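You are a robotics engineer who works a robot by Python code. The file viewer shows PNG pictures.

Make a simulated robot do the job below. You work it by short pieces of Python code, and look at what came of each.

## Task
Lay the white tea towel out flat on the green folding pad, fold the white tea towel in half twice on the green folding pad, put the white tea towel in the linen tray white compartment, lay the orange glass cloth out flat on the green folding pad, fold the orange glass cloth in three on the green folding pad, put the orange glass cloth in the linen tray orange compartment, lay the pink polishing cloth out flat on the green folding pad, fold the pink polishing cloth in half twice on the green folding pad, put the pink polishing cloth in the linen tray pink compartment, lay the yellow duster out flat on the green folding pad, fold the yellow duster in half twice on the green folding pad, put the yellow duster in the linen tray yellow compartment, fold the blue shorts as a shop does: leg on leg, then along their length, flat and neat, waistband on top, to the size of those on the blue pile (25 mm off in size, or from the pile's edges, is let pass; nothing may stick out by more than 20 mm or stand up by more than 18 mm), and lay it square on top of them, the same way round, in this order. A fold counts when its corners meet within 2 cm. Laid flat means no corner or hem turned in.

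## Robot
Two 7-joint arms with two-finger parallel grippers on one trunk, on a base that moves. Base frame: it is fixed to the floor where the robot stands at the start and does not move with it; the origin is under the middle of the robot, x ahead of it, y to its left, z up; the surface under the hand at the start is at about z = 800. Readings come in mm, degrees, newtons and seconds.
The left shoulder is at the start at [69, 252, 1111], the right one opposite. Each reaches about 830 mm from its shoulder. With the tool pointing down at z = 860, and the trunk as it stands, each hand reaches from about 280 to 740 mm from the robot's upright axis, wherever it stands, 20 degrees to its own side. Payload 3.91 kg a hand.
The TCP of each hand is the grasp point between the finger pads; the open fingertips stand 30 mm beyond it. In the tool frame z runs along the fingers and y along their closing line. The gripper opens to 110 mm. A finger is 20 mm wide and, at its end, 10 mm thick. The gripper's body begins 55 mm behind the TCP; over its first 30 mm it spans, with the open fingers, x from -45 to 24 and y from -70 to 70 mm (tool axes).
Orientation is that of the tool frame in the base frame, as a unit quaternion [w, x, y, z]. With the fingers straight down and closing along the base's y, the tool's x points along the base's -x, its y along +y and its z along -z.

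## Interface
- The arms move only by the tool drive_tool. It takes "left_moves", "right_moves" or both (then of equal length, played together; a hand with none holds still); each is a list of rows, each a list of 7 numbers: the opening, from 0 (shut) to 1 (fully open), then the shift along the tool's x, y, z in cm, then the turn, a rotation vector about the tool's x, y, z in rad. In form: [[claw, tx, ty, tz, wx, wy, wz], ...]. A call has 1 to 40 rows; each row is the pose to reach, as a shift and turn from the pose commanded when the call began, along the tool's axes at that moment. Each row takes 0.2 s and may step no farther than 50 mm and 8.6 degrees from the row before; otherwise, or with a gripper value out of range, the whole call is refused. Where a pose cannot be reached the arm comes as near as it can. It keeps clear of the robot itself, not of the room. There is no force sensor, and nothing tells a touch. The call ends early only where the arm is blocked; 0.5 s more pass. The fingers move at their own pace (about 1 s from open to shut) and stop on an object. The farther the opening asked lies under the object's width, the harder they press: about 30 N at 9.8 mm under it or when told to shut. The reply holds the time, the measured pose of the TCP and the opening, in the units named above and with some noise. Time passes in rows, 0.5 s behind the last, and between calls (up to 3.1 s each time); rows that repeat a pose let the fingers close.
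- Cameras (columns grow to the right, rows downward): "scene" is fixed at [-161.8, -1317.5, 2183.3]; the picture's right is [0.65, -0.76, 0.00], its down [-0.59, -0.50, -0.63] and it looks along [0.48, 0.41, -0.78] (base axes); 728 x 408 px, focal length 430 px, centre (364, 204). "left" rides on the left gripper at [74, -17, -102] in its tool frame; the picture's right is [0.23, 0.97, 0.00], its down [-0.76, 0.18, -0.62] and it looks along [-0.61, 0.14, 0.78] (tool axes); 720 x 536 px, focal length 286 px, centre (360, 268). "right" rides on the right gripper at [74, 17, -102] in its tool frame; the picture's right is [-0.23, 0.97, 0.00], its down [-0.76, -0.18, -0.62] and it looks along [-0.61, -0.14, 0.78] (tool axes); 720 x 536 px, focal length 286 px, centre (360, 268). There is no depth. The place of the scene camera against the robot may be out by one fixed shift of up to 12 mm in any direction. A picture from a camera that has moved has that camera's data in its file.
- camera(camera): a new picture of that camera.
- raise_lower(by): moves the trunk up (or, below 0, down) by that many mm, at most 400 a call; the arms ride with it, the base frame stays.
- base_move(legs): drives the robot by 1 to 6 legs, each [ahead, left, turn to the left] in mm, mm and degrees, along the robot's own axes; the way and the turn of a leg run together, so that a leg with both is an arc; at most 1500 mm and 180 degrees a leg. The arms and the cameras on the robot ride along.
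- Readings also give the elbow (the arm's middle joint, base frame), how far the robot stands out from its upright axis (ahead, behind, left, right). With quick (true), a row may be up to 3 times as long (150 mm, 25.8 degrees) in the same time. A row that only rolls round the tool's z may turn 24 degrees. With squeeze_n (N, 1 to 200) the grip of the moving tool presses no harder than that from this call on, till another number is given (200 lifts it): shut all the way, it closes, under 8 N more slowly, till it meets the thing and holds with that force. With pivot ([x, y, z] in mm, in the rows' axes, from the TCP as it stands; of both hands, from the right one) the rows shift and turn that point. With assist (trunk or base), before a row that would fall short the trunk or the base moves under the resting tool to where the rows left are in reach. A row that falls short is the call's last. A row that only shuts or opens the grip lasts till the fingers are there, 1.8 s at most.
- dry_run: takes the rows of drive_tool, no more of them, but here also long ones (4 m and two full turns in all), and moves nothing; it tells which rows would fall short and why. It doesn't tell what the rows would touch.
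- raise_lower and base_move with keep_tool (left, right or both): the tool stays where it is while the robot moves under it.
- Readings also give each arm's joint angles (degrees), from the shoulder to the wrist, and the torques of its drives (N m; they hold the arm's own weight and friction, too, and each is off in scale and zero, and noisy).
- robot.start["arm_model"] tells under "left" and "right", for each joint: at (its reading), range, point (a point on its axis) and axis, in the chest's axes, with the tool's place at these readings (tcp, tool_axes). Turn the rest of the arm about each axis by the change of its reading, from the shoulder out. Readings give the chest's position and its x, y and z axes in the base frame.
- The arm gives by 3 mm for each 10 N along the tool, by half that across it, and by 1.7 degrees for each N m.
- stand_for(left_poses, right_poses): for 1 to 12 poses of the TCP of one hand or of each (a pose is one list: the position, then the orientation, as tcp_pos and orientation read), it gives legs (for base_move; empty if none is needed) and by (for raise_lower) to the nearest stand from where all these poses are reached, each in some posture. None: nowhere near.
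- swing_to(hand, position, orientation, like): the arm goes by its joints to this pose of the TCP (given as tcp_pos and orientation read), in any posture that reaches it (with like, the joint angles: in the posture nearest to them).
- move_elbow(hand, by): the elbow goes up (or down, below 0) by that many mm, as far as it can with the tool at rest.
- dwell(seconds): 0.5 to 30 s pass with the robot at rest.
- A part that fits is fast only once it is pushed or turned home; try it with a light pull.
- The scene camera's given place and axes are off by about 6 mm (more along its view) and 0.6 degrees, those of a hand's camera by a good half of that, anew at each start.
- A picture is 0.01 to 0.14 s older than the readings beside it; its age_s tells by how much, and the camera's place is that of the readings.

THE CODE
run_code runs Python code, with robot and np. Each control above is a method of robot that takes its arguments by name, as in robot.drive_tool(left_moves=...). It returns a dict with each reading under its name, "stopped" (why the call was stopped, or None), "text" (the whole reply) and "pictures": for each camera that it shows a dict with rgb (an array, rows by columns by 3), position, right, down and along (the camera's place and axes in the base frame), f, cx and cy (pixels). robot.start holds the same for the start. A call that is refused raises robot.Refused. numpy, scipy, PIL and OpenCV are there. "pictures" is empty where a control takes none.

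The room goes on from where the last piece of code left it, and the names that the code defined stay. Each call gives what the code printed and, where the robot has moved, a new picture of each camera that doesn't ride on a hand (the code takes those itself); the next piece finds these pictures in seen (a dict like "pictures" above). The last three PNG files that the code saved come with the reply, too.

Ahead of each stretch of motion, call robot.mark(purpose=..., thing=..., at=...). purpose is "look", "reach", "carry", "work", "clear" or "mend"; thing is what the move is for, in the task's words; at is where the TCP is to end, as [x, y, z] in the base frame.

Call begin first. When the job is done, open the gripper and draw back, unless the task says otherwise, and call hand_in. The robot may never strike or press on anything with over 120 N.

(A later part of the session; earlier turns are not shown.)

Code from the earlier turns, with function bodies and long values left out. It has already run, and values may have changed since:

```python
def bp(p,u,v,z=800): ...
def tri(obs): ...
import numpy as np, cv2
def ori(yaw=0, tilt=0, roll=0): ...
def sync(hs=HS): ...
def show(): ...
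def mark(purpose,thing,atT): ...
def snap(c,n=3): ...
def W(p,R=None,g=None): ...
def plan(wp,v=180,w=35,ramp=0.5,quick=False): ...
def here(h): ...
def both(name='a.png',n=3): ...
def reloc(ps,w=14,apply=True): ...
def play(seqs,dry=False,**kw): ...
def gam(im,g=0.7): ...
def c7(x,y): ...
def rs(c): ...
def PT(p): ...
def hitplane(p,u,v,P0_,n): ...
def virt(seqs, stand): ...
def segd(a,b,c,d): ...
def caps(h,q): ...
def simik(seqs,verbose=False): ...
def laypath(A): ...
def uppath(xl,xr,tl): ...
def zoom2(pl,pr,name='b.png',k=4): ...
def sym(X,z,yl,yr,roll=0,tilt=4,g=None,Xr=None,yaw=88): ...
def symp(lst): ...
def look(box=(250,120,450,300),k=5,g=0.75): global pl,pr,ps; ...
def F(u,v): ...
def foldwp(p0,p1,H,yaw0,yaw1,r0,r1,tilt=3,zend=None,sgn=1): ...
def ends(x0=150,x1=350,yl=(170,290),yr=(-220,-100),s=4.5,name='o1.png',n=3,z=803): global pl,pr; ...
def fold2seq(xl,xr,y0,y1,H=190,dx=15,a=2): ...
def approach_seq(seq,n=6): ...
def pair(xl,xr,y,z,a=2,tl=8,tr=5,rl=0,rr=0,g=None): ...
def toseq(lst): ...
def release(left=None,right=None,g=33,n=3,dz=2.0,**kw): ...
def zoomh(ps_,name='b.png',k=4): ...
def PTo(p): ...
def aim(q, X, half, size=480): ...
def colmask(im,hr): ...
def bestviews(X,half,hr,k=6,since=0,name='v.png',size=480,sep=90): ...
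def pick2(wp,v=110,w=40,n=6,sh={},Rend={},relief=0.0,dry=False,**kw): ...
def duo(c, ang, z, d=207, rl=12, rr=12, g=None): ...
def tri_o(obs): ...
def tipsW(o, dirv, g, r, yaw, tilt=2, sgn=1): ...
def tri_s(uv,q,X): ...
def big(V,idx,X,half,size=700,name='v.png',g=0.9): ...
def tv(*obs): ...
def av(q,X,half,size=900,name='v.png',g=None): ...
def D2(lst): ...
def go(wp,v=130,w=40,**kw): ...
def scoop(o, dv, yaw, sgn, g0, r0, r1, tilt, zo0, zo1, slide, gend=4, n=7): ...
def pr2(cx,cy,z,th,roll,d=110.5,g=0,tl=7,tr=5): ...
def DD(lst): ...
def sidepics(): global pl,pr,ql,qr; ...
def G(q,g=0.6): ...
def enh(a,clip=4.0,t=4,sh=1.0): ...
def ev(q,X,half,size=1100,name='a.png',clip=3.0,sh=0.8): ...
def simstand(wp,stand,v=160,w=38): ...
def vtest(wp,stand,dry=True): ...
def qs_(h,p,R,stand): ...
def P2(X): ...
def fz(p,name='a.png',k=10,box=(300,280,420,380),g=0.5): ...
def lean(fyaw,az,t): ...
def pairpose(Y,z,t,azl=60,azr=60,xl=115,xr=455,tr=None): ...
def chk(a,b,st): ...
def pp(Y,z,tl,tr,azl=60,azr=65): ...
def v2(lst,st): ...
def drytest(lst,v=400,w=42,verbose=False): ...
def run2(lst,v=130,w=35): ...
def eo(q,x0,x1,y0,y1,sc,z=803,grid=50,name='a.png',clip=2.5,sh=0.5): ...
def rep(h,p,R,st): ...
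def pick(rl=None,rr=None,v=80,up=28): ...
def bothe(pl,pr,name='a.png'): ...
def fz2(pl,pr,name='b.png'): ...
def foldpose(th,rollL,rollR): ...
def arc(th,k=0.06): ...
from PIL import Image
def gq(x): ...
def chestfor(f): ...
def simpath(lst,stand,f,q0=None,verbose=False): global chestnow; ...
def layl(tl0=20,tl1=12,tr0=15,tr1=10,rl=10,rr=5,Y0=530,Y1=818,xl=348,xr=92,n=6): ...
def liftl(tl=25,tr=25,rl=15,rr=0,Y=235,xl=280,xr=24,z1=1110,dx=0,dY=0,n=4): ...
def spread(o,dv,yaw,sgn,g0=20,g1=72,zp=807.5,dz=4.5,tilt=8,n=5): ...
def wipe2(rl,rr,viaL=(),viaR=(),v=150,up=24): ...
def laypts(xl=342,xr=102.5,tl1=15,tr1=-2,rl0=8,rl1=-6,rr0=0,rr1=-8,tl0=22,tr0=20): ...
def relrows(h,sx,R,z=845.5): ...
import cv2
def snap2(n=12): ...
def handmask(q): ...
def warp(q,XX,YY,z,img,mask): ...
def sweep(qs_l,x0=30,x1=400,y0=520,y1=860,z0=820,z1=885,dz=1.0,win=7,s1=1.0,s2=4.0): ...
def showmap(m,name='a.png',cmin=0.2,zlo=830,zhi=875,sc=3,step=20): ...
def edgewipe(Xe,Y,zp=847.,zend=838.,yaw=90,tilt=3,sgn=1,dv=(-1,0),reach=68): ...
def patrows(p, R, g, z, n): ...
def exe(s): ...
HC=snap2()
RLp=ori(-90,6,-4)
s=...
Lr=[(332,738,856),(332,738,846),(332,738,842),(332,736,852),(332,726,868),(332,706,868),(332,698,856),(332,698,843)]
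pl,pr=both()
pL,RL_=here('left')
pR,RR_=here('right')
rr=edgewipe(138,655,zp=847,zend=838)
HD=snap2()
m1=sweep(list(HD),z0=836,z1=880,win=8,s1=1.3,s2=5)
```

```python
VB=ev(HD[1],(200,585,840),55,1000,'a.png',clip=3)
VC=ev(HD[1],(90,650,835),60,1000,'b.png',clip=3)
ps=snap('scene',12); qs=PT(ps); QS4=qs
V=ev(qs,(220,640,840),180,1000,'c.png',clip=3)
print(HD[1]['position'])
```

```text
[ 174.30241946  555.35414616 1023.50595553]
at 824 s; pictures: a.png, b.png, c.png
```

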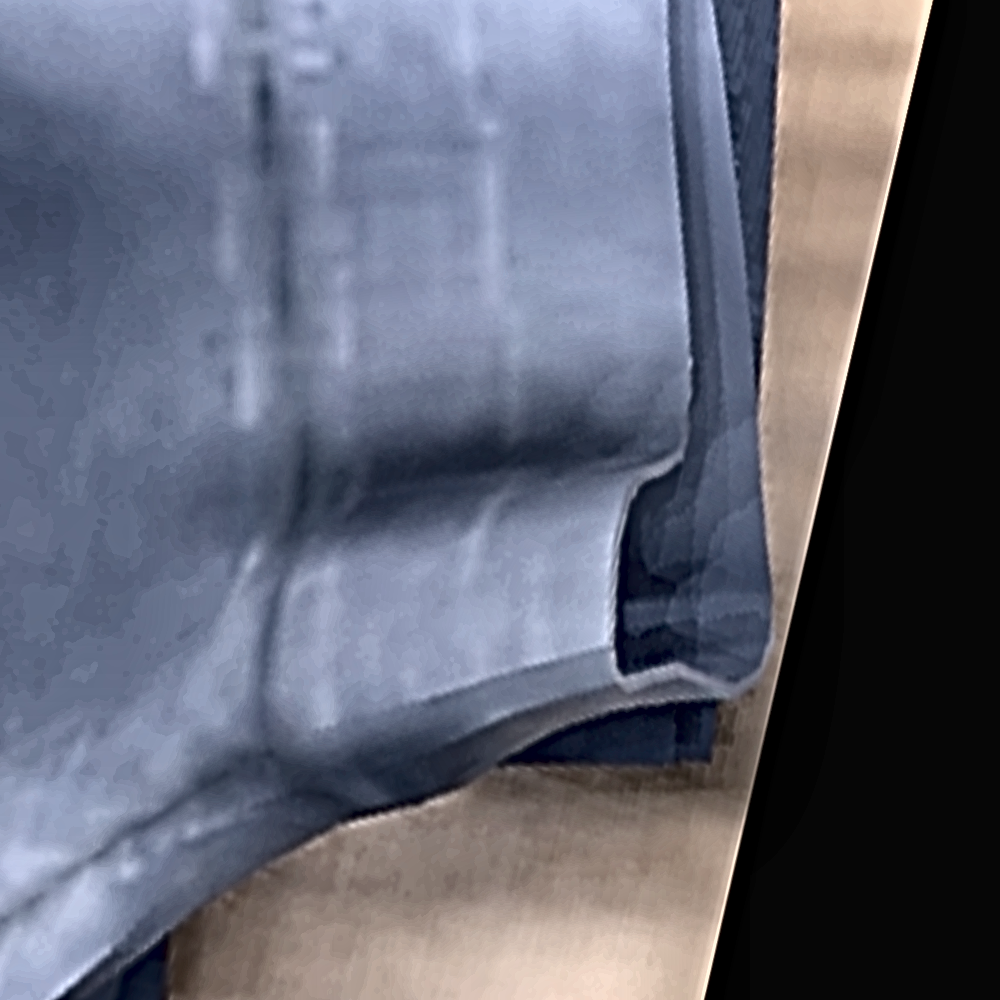

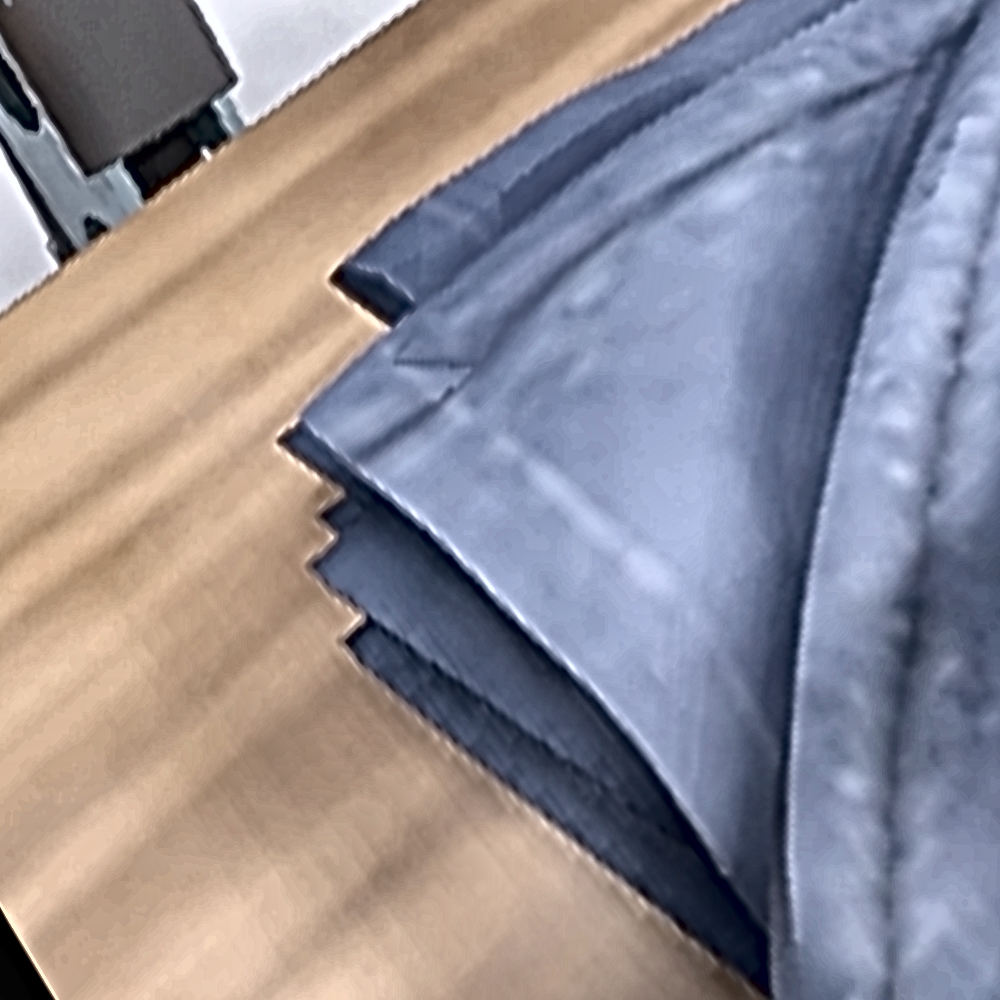

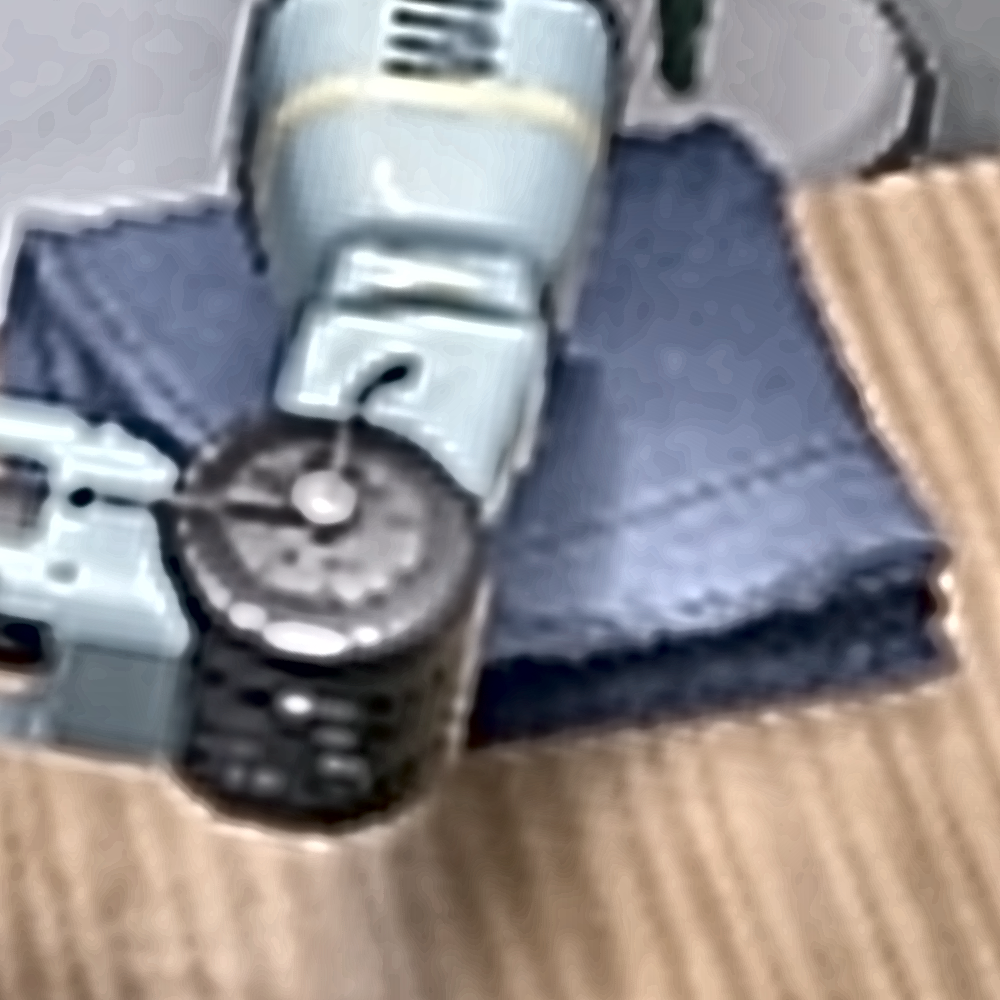

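```python
mark('reach','blue shorts',(225,585,885))
go({'right':[W((228,588,888),ori(90,6,4),20)]},v=120,w=38)
sync(['right'])
HE=snap2()
m1=sweep([HD[1],HE[1]],y0=530,y1=720,x0=40,x1=390,z0=825,z1=880,win=5,s1=1.0,s2=4); showmap(m1,'a.png',cmin=0.2,step=10,sc=3)
VB2=ev(HE[1],(200,585,840),55,1000,'b.png',clip=3)
VC2=ev(HE[1],(320,590,840),70,1000,'c.png',clip=3)
```

```text
sim [  0.2 104.4]
DRY 6 every row is in reach
left tip [304.  790.3 899.6] err [ 0.3 -0.1 -0.1] ang 0.0 gap 39.7 q [110  35 -77  95  87 -91 -24]
right tip [227.5 590.1 888.9] err [-0.6  2.1  0.9] ang 0.2 gap 21.3 q [110  24 -80  96  89 -94 -27]
robot [-254.2  719.1   -7.5] chest 1121.5 t 825.9 stopped None
at 826 s; pictures: scene, a.png, b.png, c.png
```

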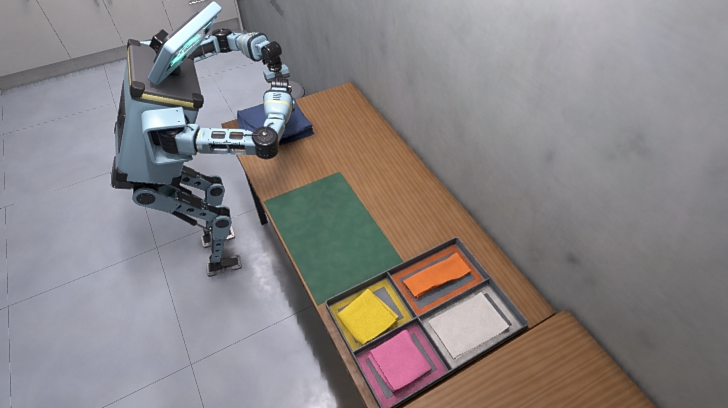

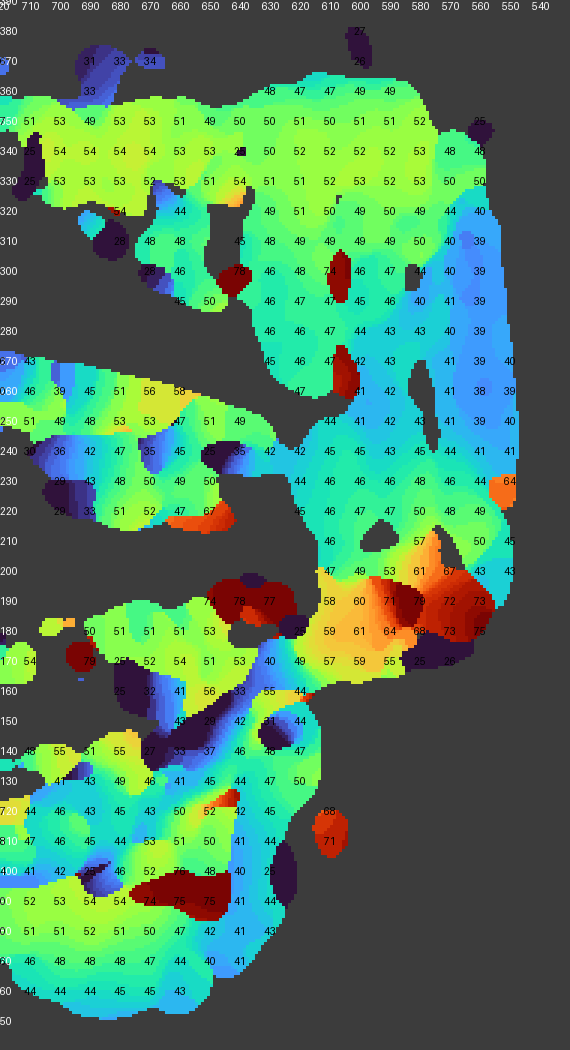

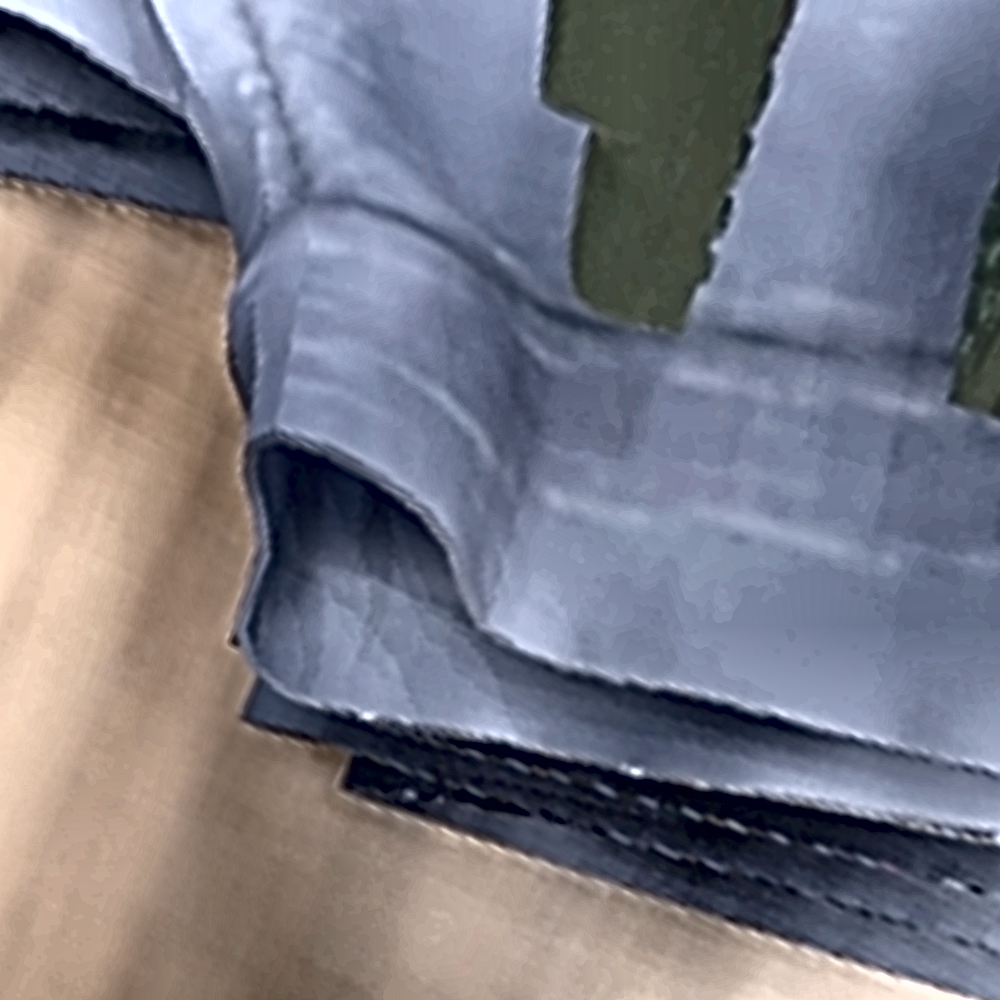

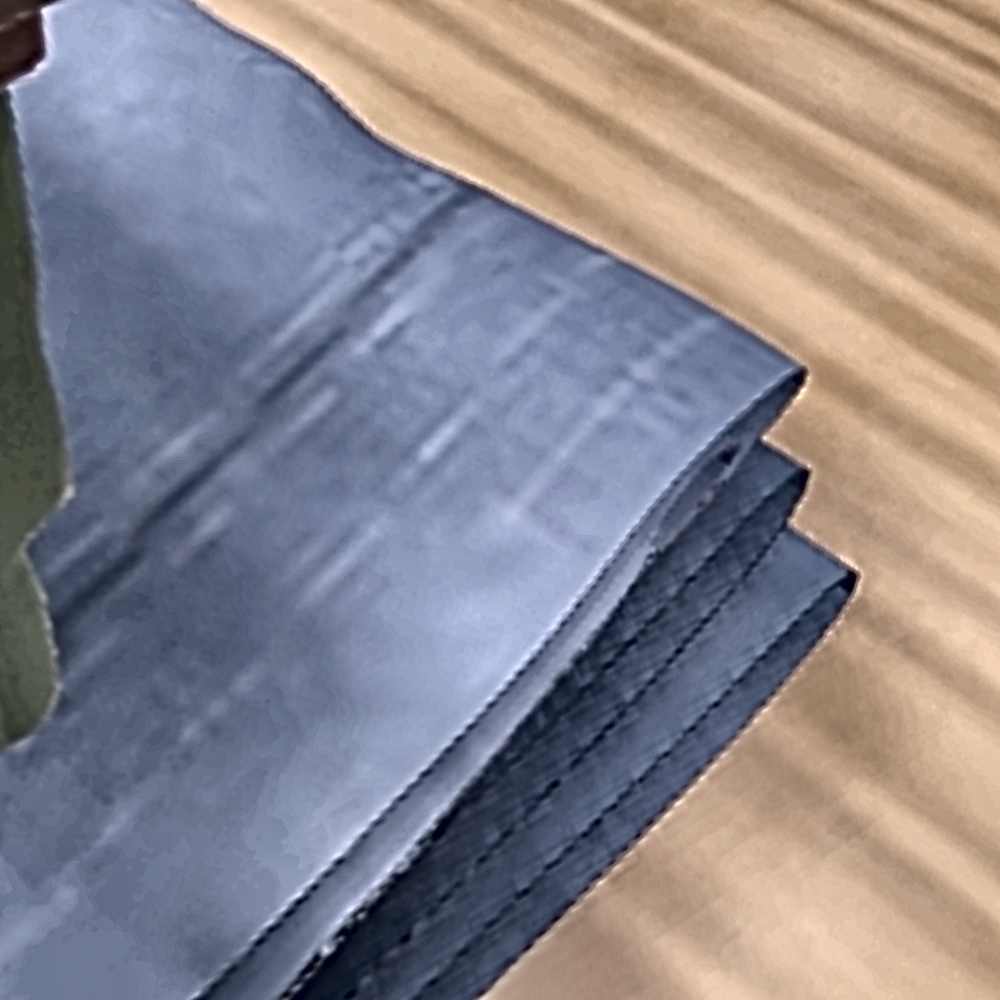

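```python
def edgewipe(Xe,Y,zp=847.,zend=838.,yaw=90,tilt=3,sgn=1,dv=(-1,0),reach=68,dz0=3):
    dv=np.array(dv,float); e=np.array([Xe,Y],float); o=e-dv*reach; rows=[]; ge=reach-10
    for f,dz in ((0,dz0),(.22,dz0),(.44,dz0-.5),(.66,dz0-1),(.88,dz0-2.5),(1,-2)):
        g=20+(ge-20)*f
        r=np.degrees(np.arcsin(dz/max(g,30))); p,R=tipsW((o[0],o[1],zp),dv,g,r,yaw,tilt,sgn); rows.append((p,R,g))
    for zo,zq in ((zp+1,(zp-2+zend)/2),(zp+1.5,zend),(zp+1.5,zend)):
        r=np.degrees(np.arcsin((zq-zo)/ge)); p,R=tipsW((o[0],o[1],zo),dv,ge,r,yaw,tilt,sgn); rows.append((p,R,ge))
    return rows
rr=edgewipe(165,576,zp=839.5,zend=832,reach=76)
RLp=ori(-90,6,0)
s=plan({'left':[W((265,810,884),RLp,40),W((250,816,868),RLp,40)],'right':[W(rr[0][0]+[0,0,26],rr[0][1],20),W(*rr[0])]},110,38)
s['right']=list(s['right'])+rr[1:]+[(rr[-1][0]+np.array([0,0,dz]),rr[-1][1],66) for dz in (10,26,42,52)]
Lr=[(250,816,856),(250,816,846),(250,816,842),(250,816,852),(240,816,868),(205,816,872),(175,816,868),(165,816,858),(165,816,846),(165,816,842),(165,816,854),(175,812,878),(190,806,897)]
s['left']=list(s['left'])+[(np.array(p,float),RLp,40) for p in Lr]
mark('work','blue shorts',(208,576,888))
exe(s); sync(['left','right'])
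HF=snap2()
VB2=ev(HF[1],(195,585,840),60,1000,'b.png',clip=3)
Image.fromarray(np.hstack([enh(gam(q['rgb'][::-1,::-1],0.6),2,4,0.3) for q in HF])).save('c.png')
```

```text
Traceback (most recent call last):
  File "code330", line 16, in <module>
    exe(s); sync(['left','right'])
    ~~~^^^
  File "code325", line 12, in exe
    print('sim',np.round(simik(s),1)); rr_=play(s,dry=True)
                         ~~~~~^^^
  File "code25", line 17, in simik
    qs[h],e=ikT(h,s[i][0],s[i][1],qs[h]); worst=max(worst,e); es.append(round(e))
                  ~^^^
IndexError: list index out of range
at 826 s; pictures: none, as the robot has not moved
```

```python
def exe(s,minclear=15):
    n=max(len(v) for v in s.values())
    for h in s: s[h]=list(s[h])+[s[h][-1]]*(n-len(s[h]))
    e=simik(s); print('sim',np.round(e,1)); rr_=play(s,dry=True)
    assert 'every row' in rr_['text'] and 'fall short' not in rr_['text'] and e[1]>minclear
    play(s); show()
exe(s); sync(['left','right'])
HF=snap2()
VB2=ev(HF[1],(195,585,840),60,1000,'b.png',clip=3)
Image.fromarray(np.hstack([enh(gam(q['rgb'][::-1,::-1],0.6),2,4,0.3) for q in HF])).save('c.png')
```

```text
sim [  0.2 141.6]
DRY 19 every row is in reach
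left tip [191.2 806.9 897.8] err [1.1 0.8 0.8] ang 0.2 gap 39.7 q [108  43 -76 121  87 -94  -6]
right tip [208.6 574.7 887.3] err [ 0.2 -1.1 -1.2] ang 0.3 gap 66.1 q [112  30 -82 111  79 -91 -17]
robot [-254.2  719.1   -7.5] chest 1121.6 t 830.1 stopped None
at 830 s; pictures: scene, b.png, c.png
```

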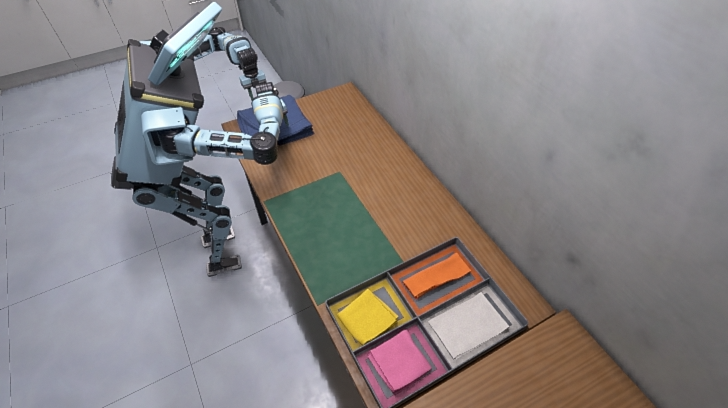

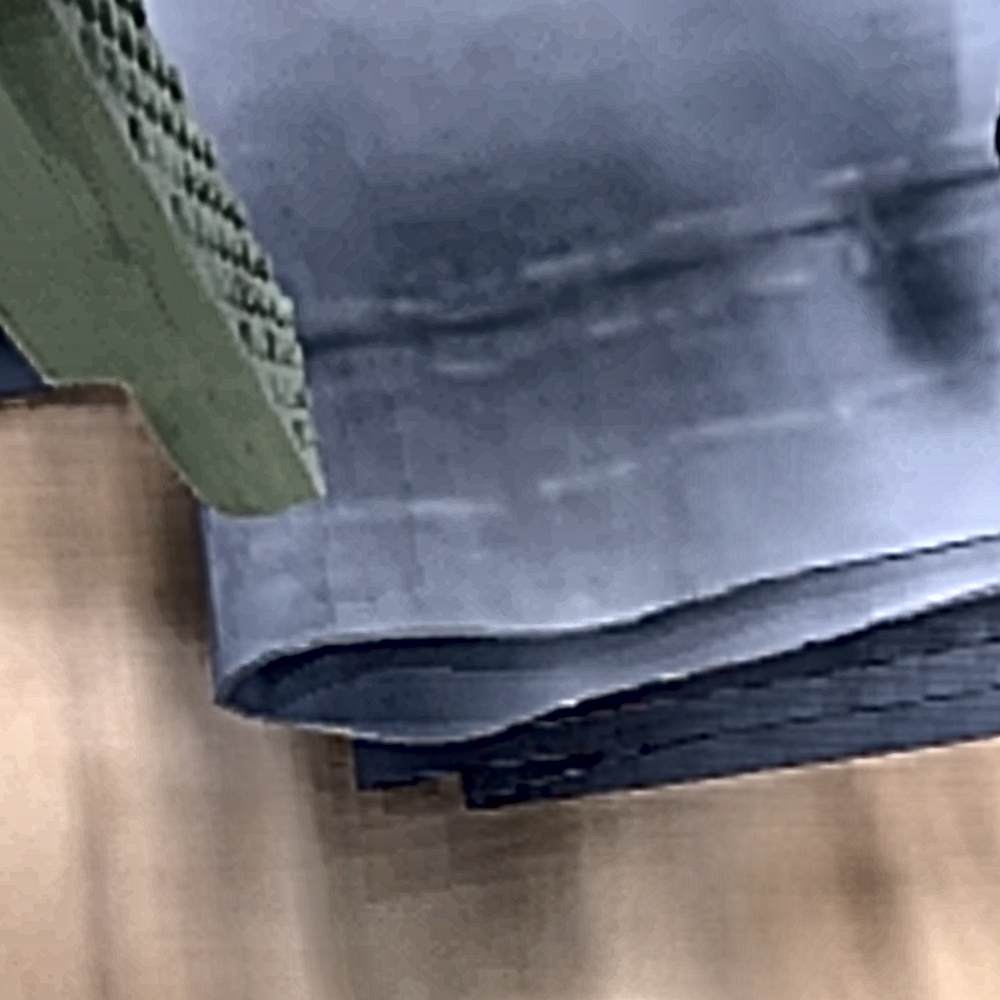

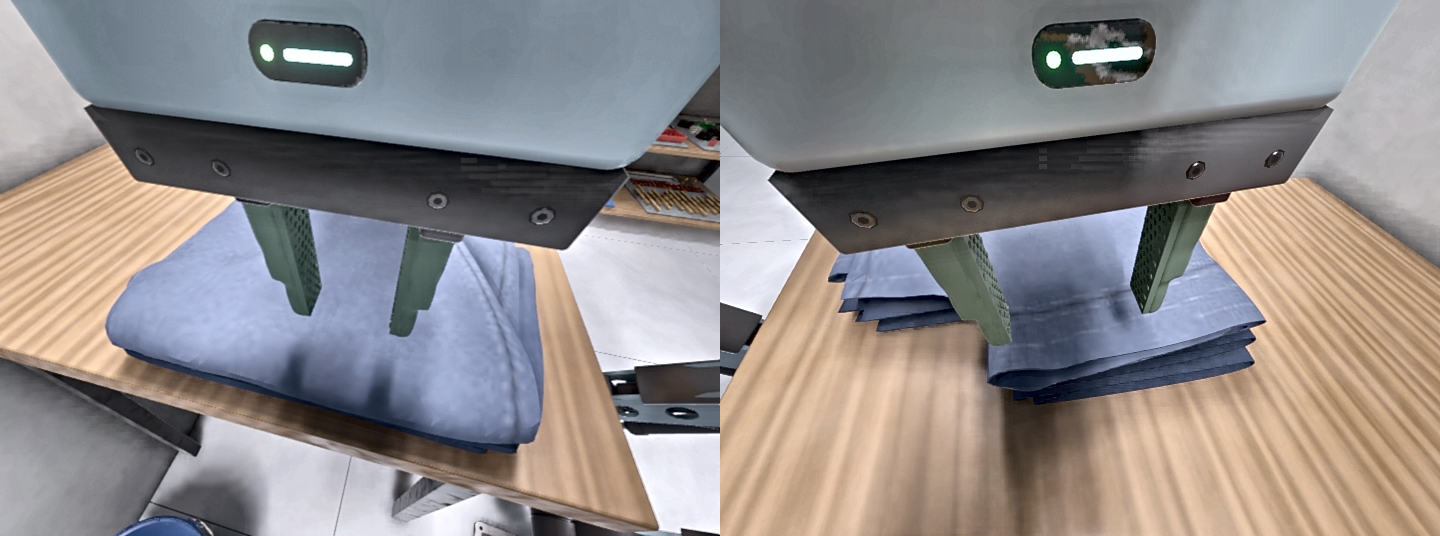

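```python
mark('reach','blue shorts',(125,640,890))
go({'right':[W((128,630,892),ori(90,6,-2),40)]},v=120,w=38)
sync(['right'])
HG=snap2()
m1=sweep([HF[1],HG[1],HG[0]],y0=530,y1=850,x0=30,x1=390,z0=828,z1=880,win=5,s1=1.0,s2=4); showmap(m1,'a.png',cmin=0.15,step=10,sc=3)
eo(HG[1],20,300,520,780,4,z=845,name='b.png',grid=20,clip=3)
eo(HG[0],20,400,640,880,3,z=848,name='c.png',grid=20,clip=3)
print(HG[1]['position'].round(),HG[0]['position'].round())
```

```text
sim [  0.3 111. ]
DRY 7 every row is in reach
left tip [190.7 806.9 897.4] err [-0.5  0.1 -0.4] ang 0.3 gap 39.7 q [108  43 -76 121  87 -94  -5]
right tip [128.5 631.6 892.4] err [0.4 1.5 0.4] ang 0.3 gap 40.8 q [110  25 -80 120  84 -93  -3]
robot [-254.2  719.1   -7.5] chest 1121.6 t 831.9 stopped None
[ 109.  543. 1015.] [ 170.  896. 1021.]
at 832 s; pictures: scene, a.png, b.png, c.png
```

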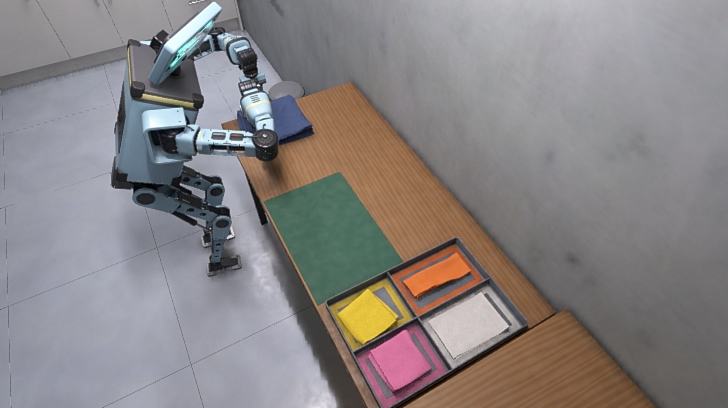

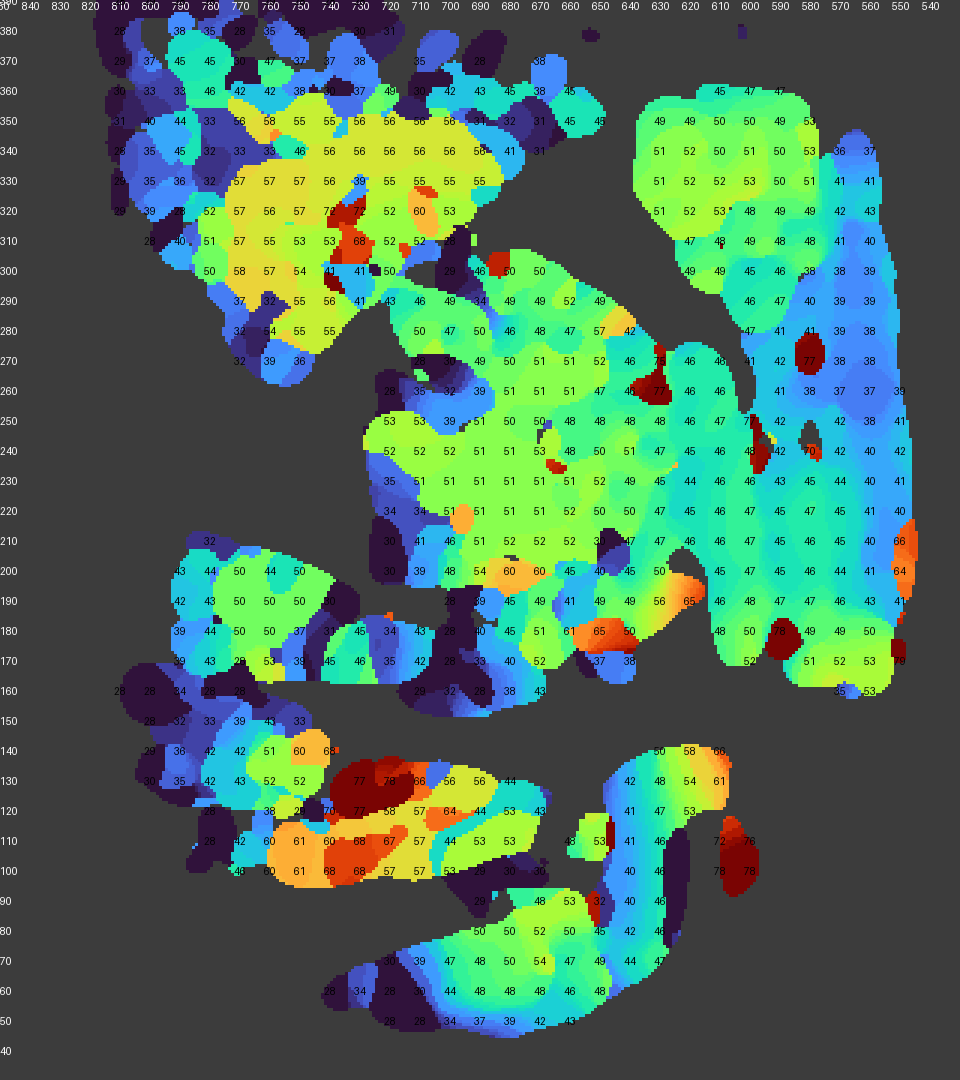

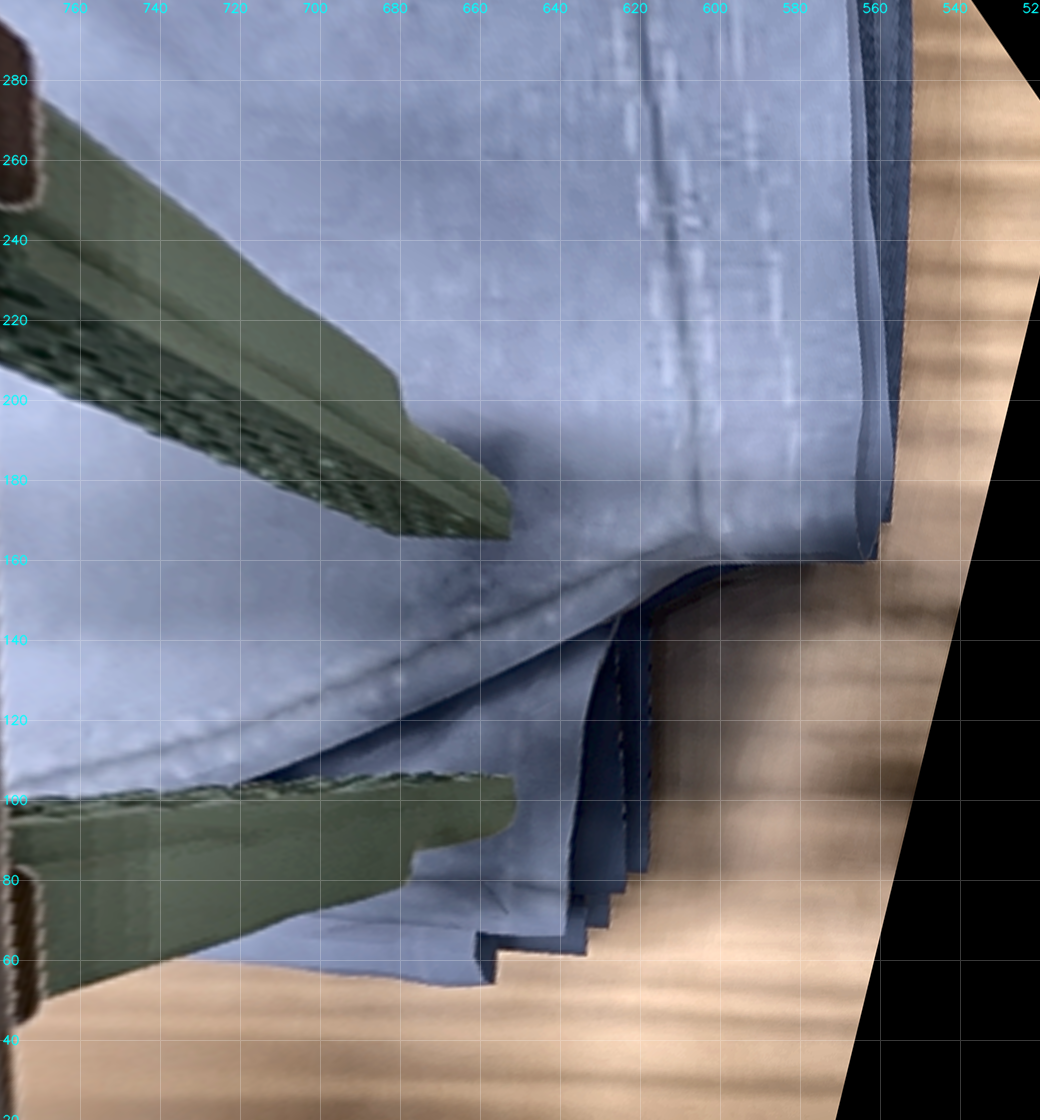

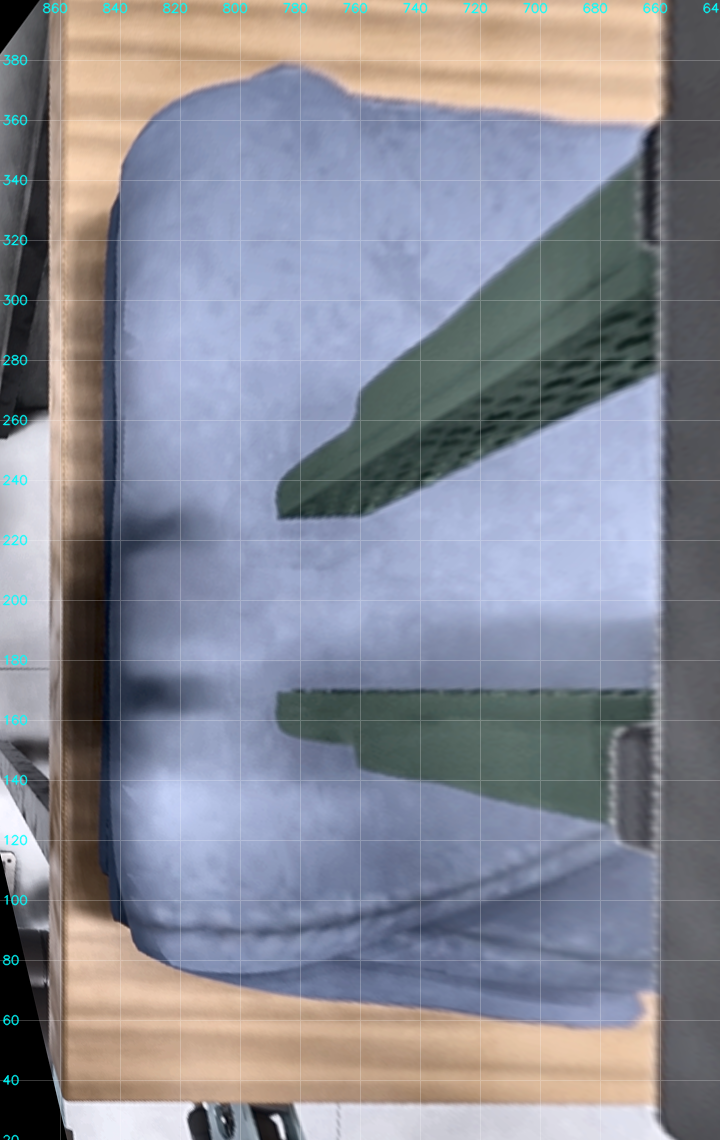

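```python
def twotips(Xn,zn,Xf,zf,Y,yaw,tilt):
    # near / far fingertip (inner faces) -> pose
    g=np.hypot(Xf-Xn,zf-zn); r=np.degrees(np.arctan2(zf-zn,Xf-Xn))
    R=ori(yaw,tilt,-r if yaw>0 else r)
    return np.array([(Xn+Xf)/2,Y,(zn+zf)/2]),R,g
def pats(lst,hop=24):
    rows=[]
    for i,(p,R,g) in enumerate(lst):
        up=lambda d:(p+np.array([0,0,d]),R,g)
        if i: 
            p0=lst[i-1][0]; rows.append(((p0+p)/2+np.array([0,0,hop+4]),R,g))
        rows+=[up(hop),up(10),up(1.5),up(0),up(10),up(hop)]
    return rows
Rp=[twotips(100,832,150,842,652,90,4),twotips(95,832,145,842,692,90,4),twotips(98,837,148,844,748,90,4)]
Lp=[twotips(318,845,358,841,788,-90,6),twotips(305,844,345,841,765,-90,6)]
for p in Rp+Lp: print(p[0],p[1][:,2].round(2),round(p[2]))
rr=pats(Rp); rl=pats(Lp)
s=plan({'left':[W((270,800,898),ori(-90,6,-3),40),W(rl[0][0]+[0,0,8],rl[0][1],40)],'right':[W((126,640,885),ori(90,5,-6),46),W(rr[0][0]+[0,0,6],rr[0][1],50)]},130,38)
s['left']=list(s['left'])+rl; s['right']=list(s['right'])+rr
pe,Re,ge=s['left'][-1]
for k in range(1,8):
    f=k/7; s['left'].append((pe+np.array([0,35*f,36*np.sin(f*np.pi/2)]),Re,ge))
pe,Re,ge=s['right'][-1]
s['right']+=[(pe+np.array([0,-10,16]),Re,ge),(pe+np.array([0,-28,28]),Re,ge),(pe+np.array([0,-40,32]),Re,ge)]
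mark('work','blue shorts',(123,708,896))
exe(s); sync(['left','right'])
HH=snap2()
m1=sweep(list(HH),y0=600,y1=850,x0=30,x1=390,z0=832,z1=876,win=7,s1=1.2,s2=4.5); showmap(m1,'a.png',cmin=0.15,step=10,sc=3)
Image.fromarray(np.hstack([enh(gam(q['rgb'][::-1,::-1],0.6),2,4,0.3) for q in HH])).save('c.png')
```

```text
[125. 652. 837.] [ 0.2   0.07 -0.98] 51
[120. 692. 837.] [ 0.2   0.07 -0.98] 51
[123.  748.  840.5] [ 0.14  0.07 -0.99] 50
[338. 788. 843.] [-0.1  -0.1  -0.99] 40
[325.  765.  842.5] [-0.07 -0.1  -0.99] 40
sim [ 0.3 64. ]
DRY 32 every row is in reach
left tip [323.1 798.5 901.1] err [-1.9 -1.5 -1.5] ang 0.1 gap 39.7 q [111  32 -76  85  89 -96 -30]
right tip [123.  709.1 897.7] err [0.2 1.1 1.3] ang 0.3 gap 50.3 q [111  10 -82 116  78 -96   7]
robot [-254.2  719.1   -7.5] chest 1120.5 t 838.8 stopped None
at 839 s; pictures: scene, a.png, c.png
```

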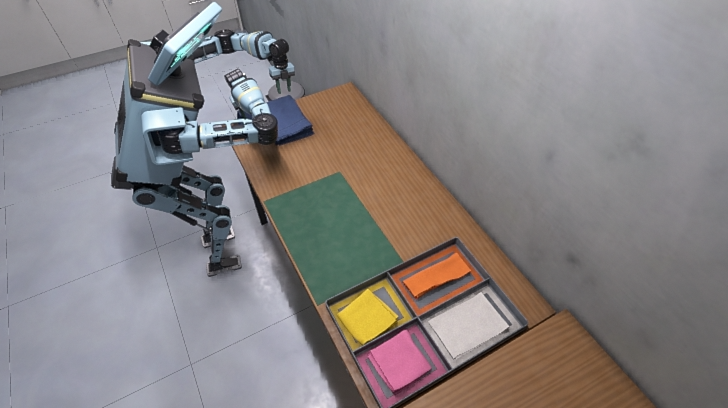

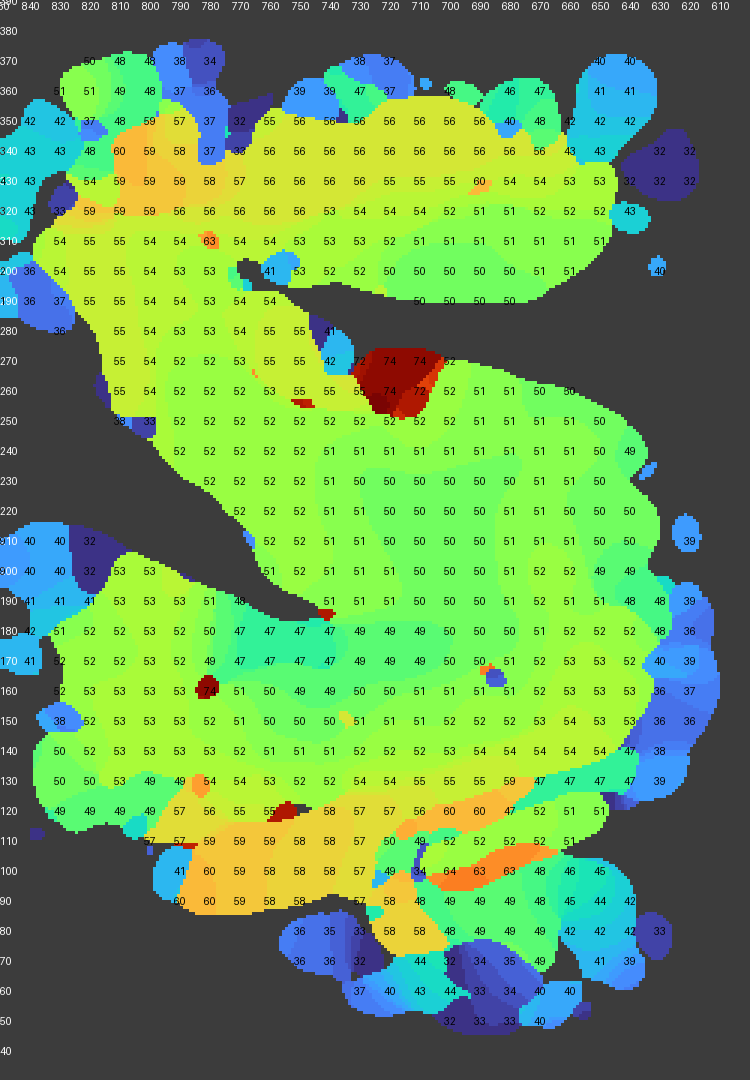

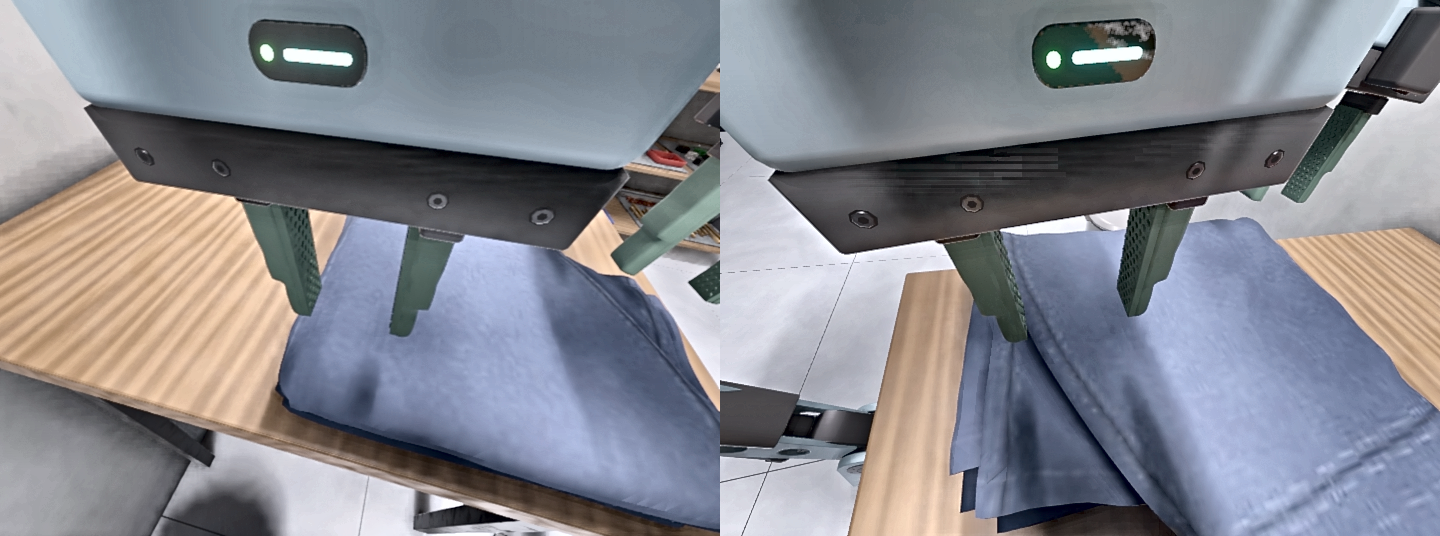

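```python
_hm=handmask
def woodmask(q):
    a=q['rgb'].astype(float); r,g,b=a[...,0],a[...,1],a[...,2]
    m=(r>b*1.35)&(r>g*1.15)&(r>40)
    return cv2.erode(m.astype(np.uint8),np.ones((5,5),np.uint8))
def tablez(pair,box):
    global handmask
    handmask=woodmask
    try: m=sweep(pair,*box,z0=785,z1=815,dz=0.5,win=12,s1=1.2,s2=6)
    finally: handmask=_hm
    ok=m['c']>0.4
    return (ok.sum(),np.percentile(m['z'][ok],[10,50,90]) if ok.any() else None)
print('HH far',tablez(list(HH),(420,560,700,840)))
print('HD far',tablez(list(HD),(420,560,620,800)))
print('HC far',tablez(list(HC),(420,560,700,840)))
print('right pair near',tablez([HF[1],HG[1]],(0,140,540,610)), tablez([HD[1],HE[1]],(0,140,560,610)))
V1_=ev(HE[1],(358,565,825),40,800,'a.png',clip=3); a=np.asarray(Image.open('a.png').convert('RGB'))
V2_=ev(HD[1],(358,565,825),40,800,'a.png',clip=3); b=np.asarray(Image.open('a.png').convert('RGB'))
Image.fromarray(np.hstack([a,b])).save('a.png')
V3_=ev(HF[1],(62,640,825),40,800,'b.png',clip=3); a=np.asarray(Image.open('b.png').convert('RGB'))
V4_=ev(HG[1],(62,640,825),40,800,'b.png',clip=3); b=np.asarray(Image.open('b.png').convert('RGB'))
Image.fromarray(np.hstack([a,b])).save('b.png')
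```

```text
HH far (np.int64(17974), array([799.5, 799.5, 800. ]))
HD far (np.int64(20703), array([792., 794., 796.]))
HC far (np.int64(16366), array([797., 797., 798.]))
right pair near (np.int64(6328), array([800. , 802.5, 805. ])) (np.int64(4097), array([790. , 798.5, 798.5]))
at 839 s; pictures: a.png, b.png
```

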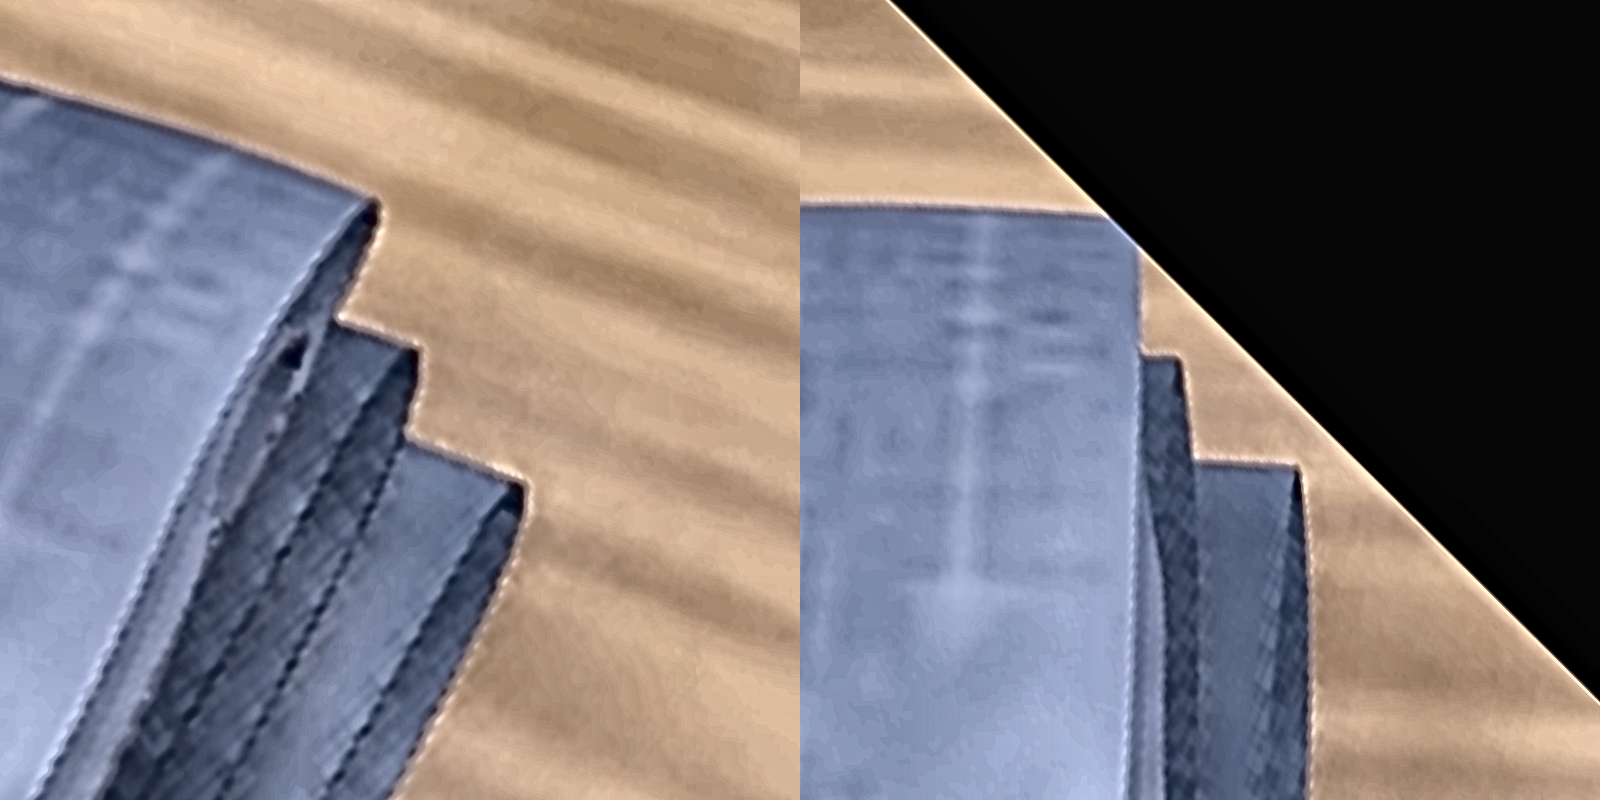

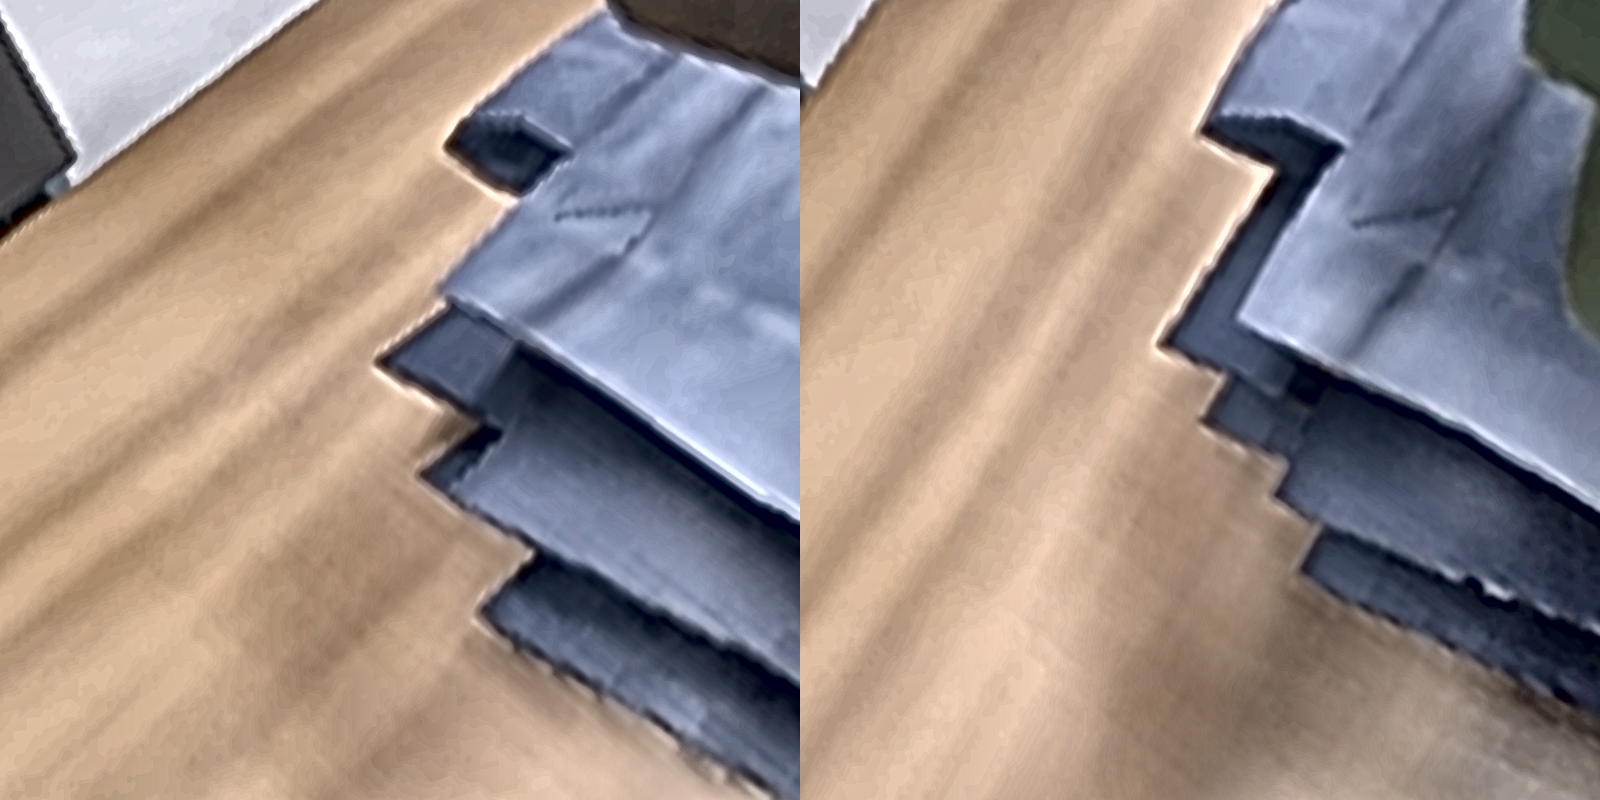

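```python
def T2(Va,a,Vb,b):
    X,e=tri([(Va,*a),(Vb,b[0]-800,b[1])]); return X.round(1),np.abs(e).max()
print('pile top item waist far top',T2(V1_,(416,347),V2_,(1178,356)))
print('pile low item waist far top',T2(V1_,(522,480),V2_,(1298,466)))
for n,a,b in (('my low leg',(445,146),(1199,133)),('my upper leg',(440,290),(1240,317)),('pile A',(376,362),(1158,345)),('pile B',(418,472),(1201,420)),('pile C',(452,492),(1276,495)),('pile D',(479,610),(1300,571))):
    print(n,T2(V3_,a,V4_,b))
print('my waist far',bp(V1_,376,200,851).round(1))
```

```text
pile top item waist far top (array([368. , 567.8, 820.8]), np.float64(0.6))
pile low item waist far top (array([367.9, 555.1, 804.8]), np.float64(2.4))
my low leg (array([ 52.4, 659.8, 839.9]), np.float64(0.6))
my upper leg (array([ 65.4, 641.8, 840.6]), np.float64(0.7))
pile A (array([ 54.2, 646. , 820.9]), np.float64(0.3))
pile B (array([ 58.4, 647.7, 805.4]), np.float64(0.3))
pile C (array([ 73.1, 634.1, 824. ]), np.float64(0.7))
pile D (array([ 76. , 635. , 807.4]), np.float64(0.1))
my waist far [359.7 568.2 851. ]
at 839 s; pictures: none, as the robot has not moved
```

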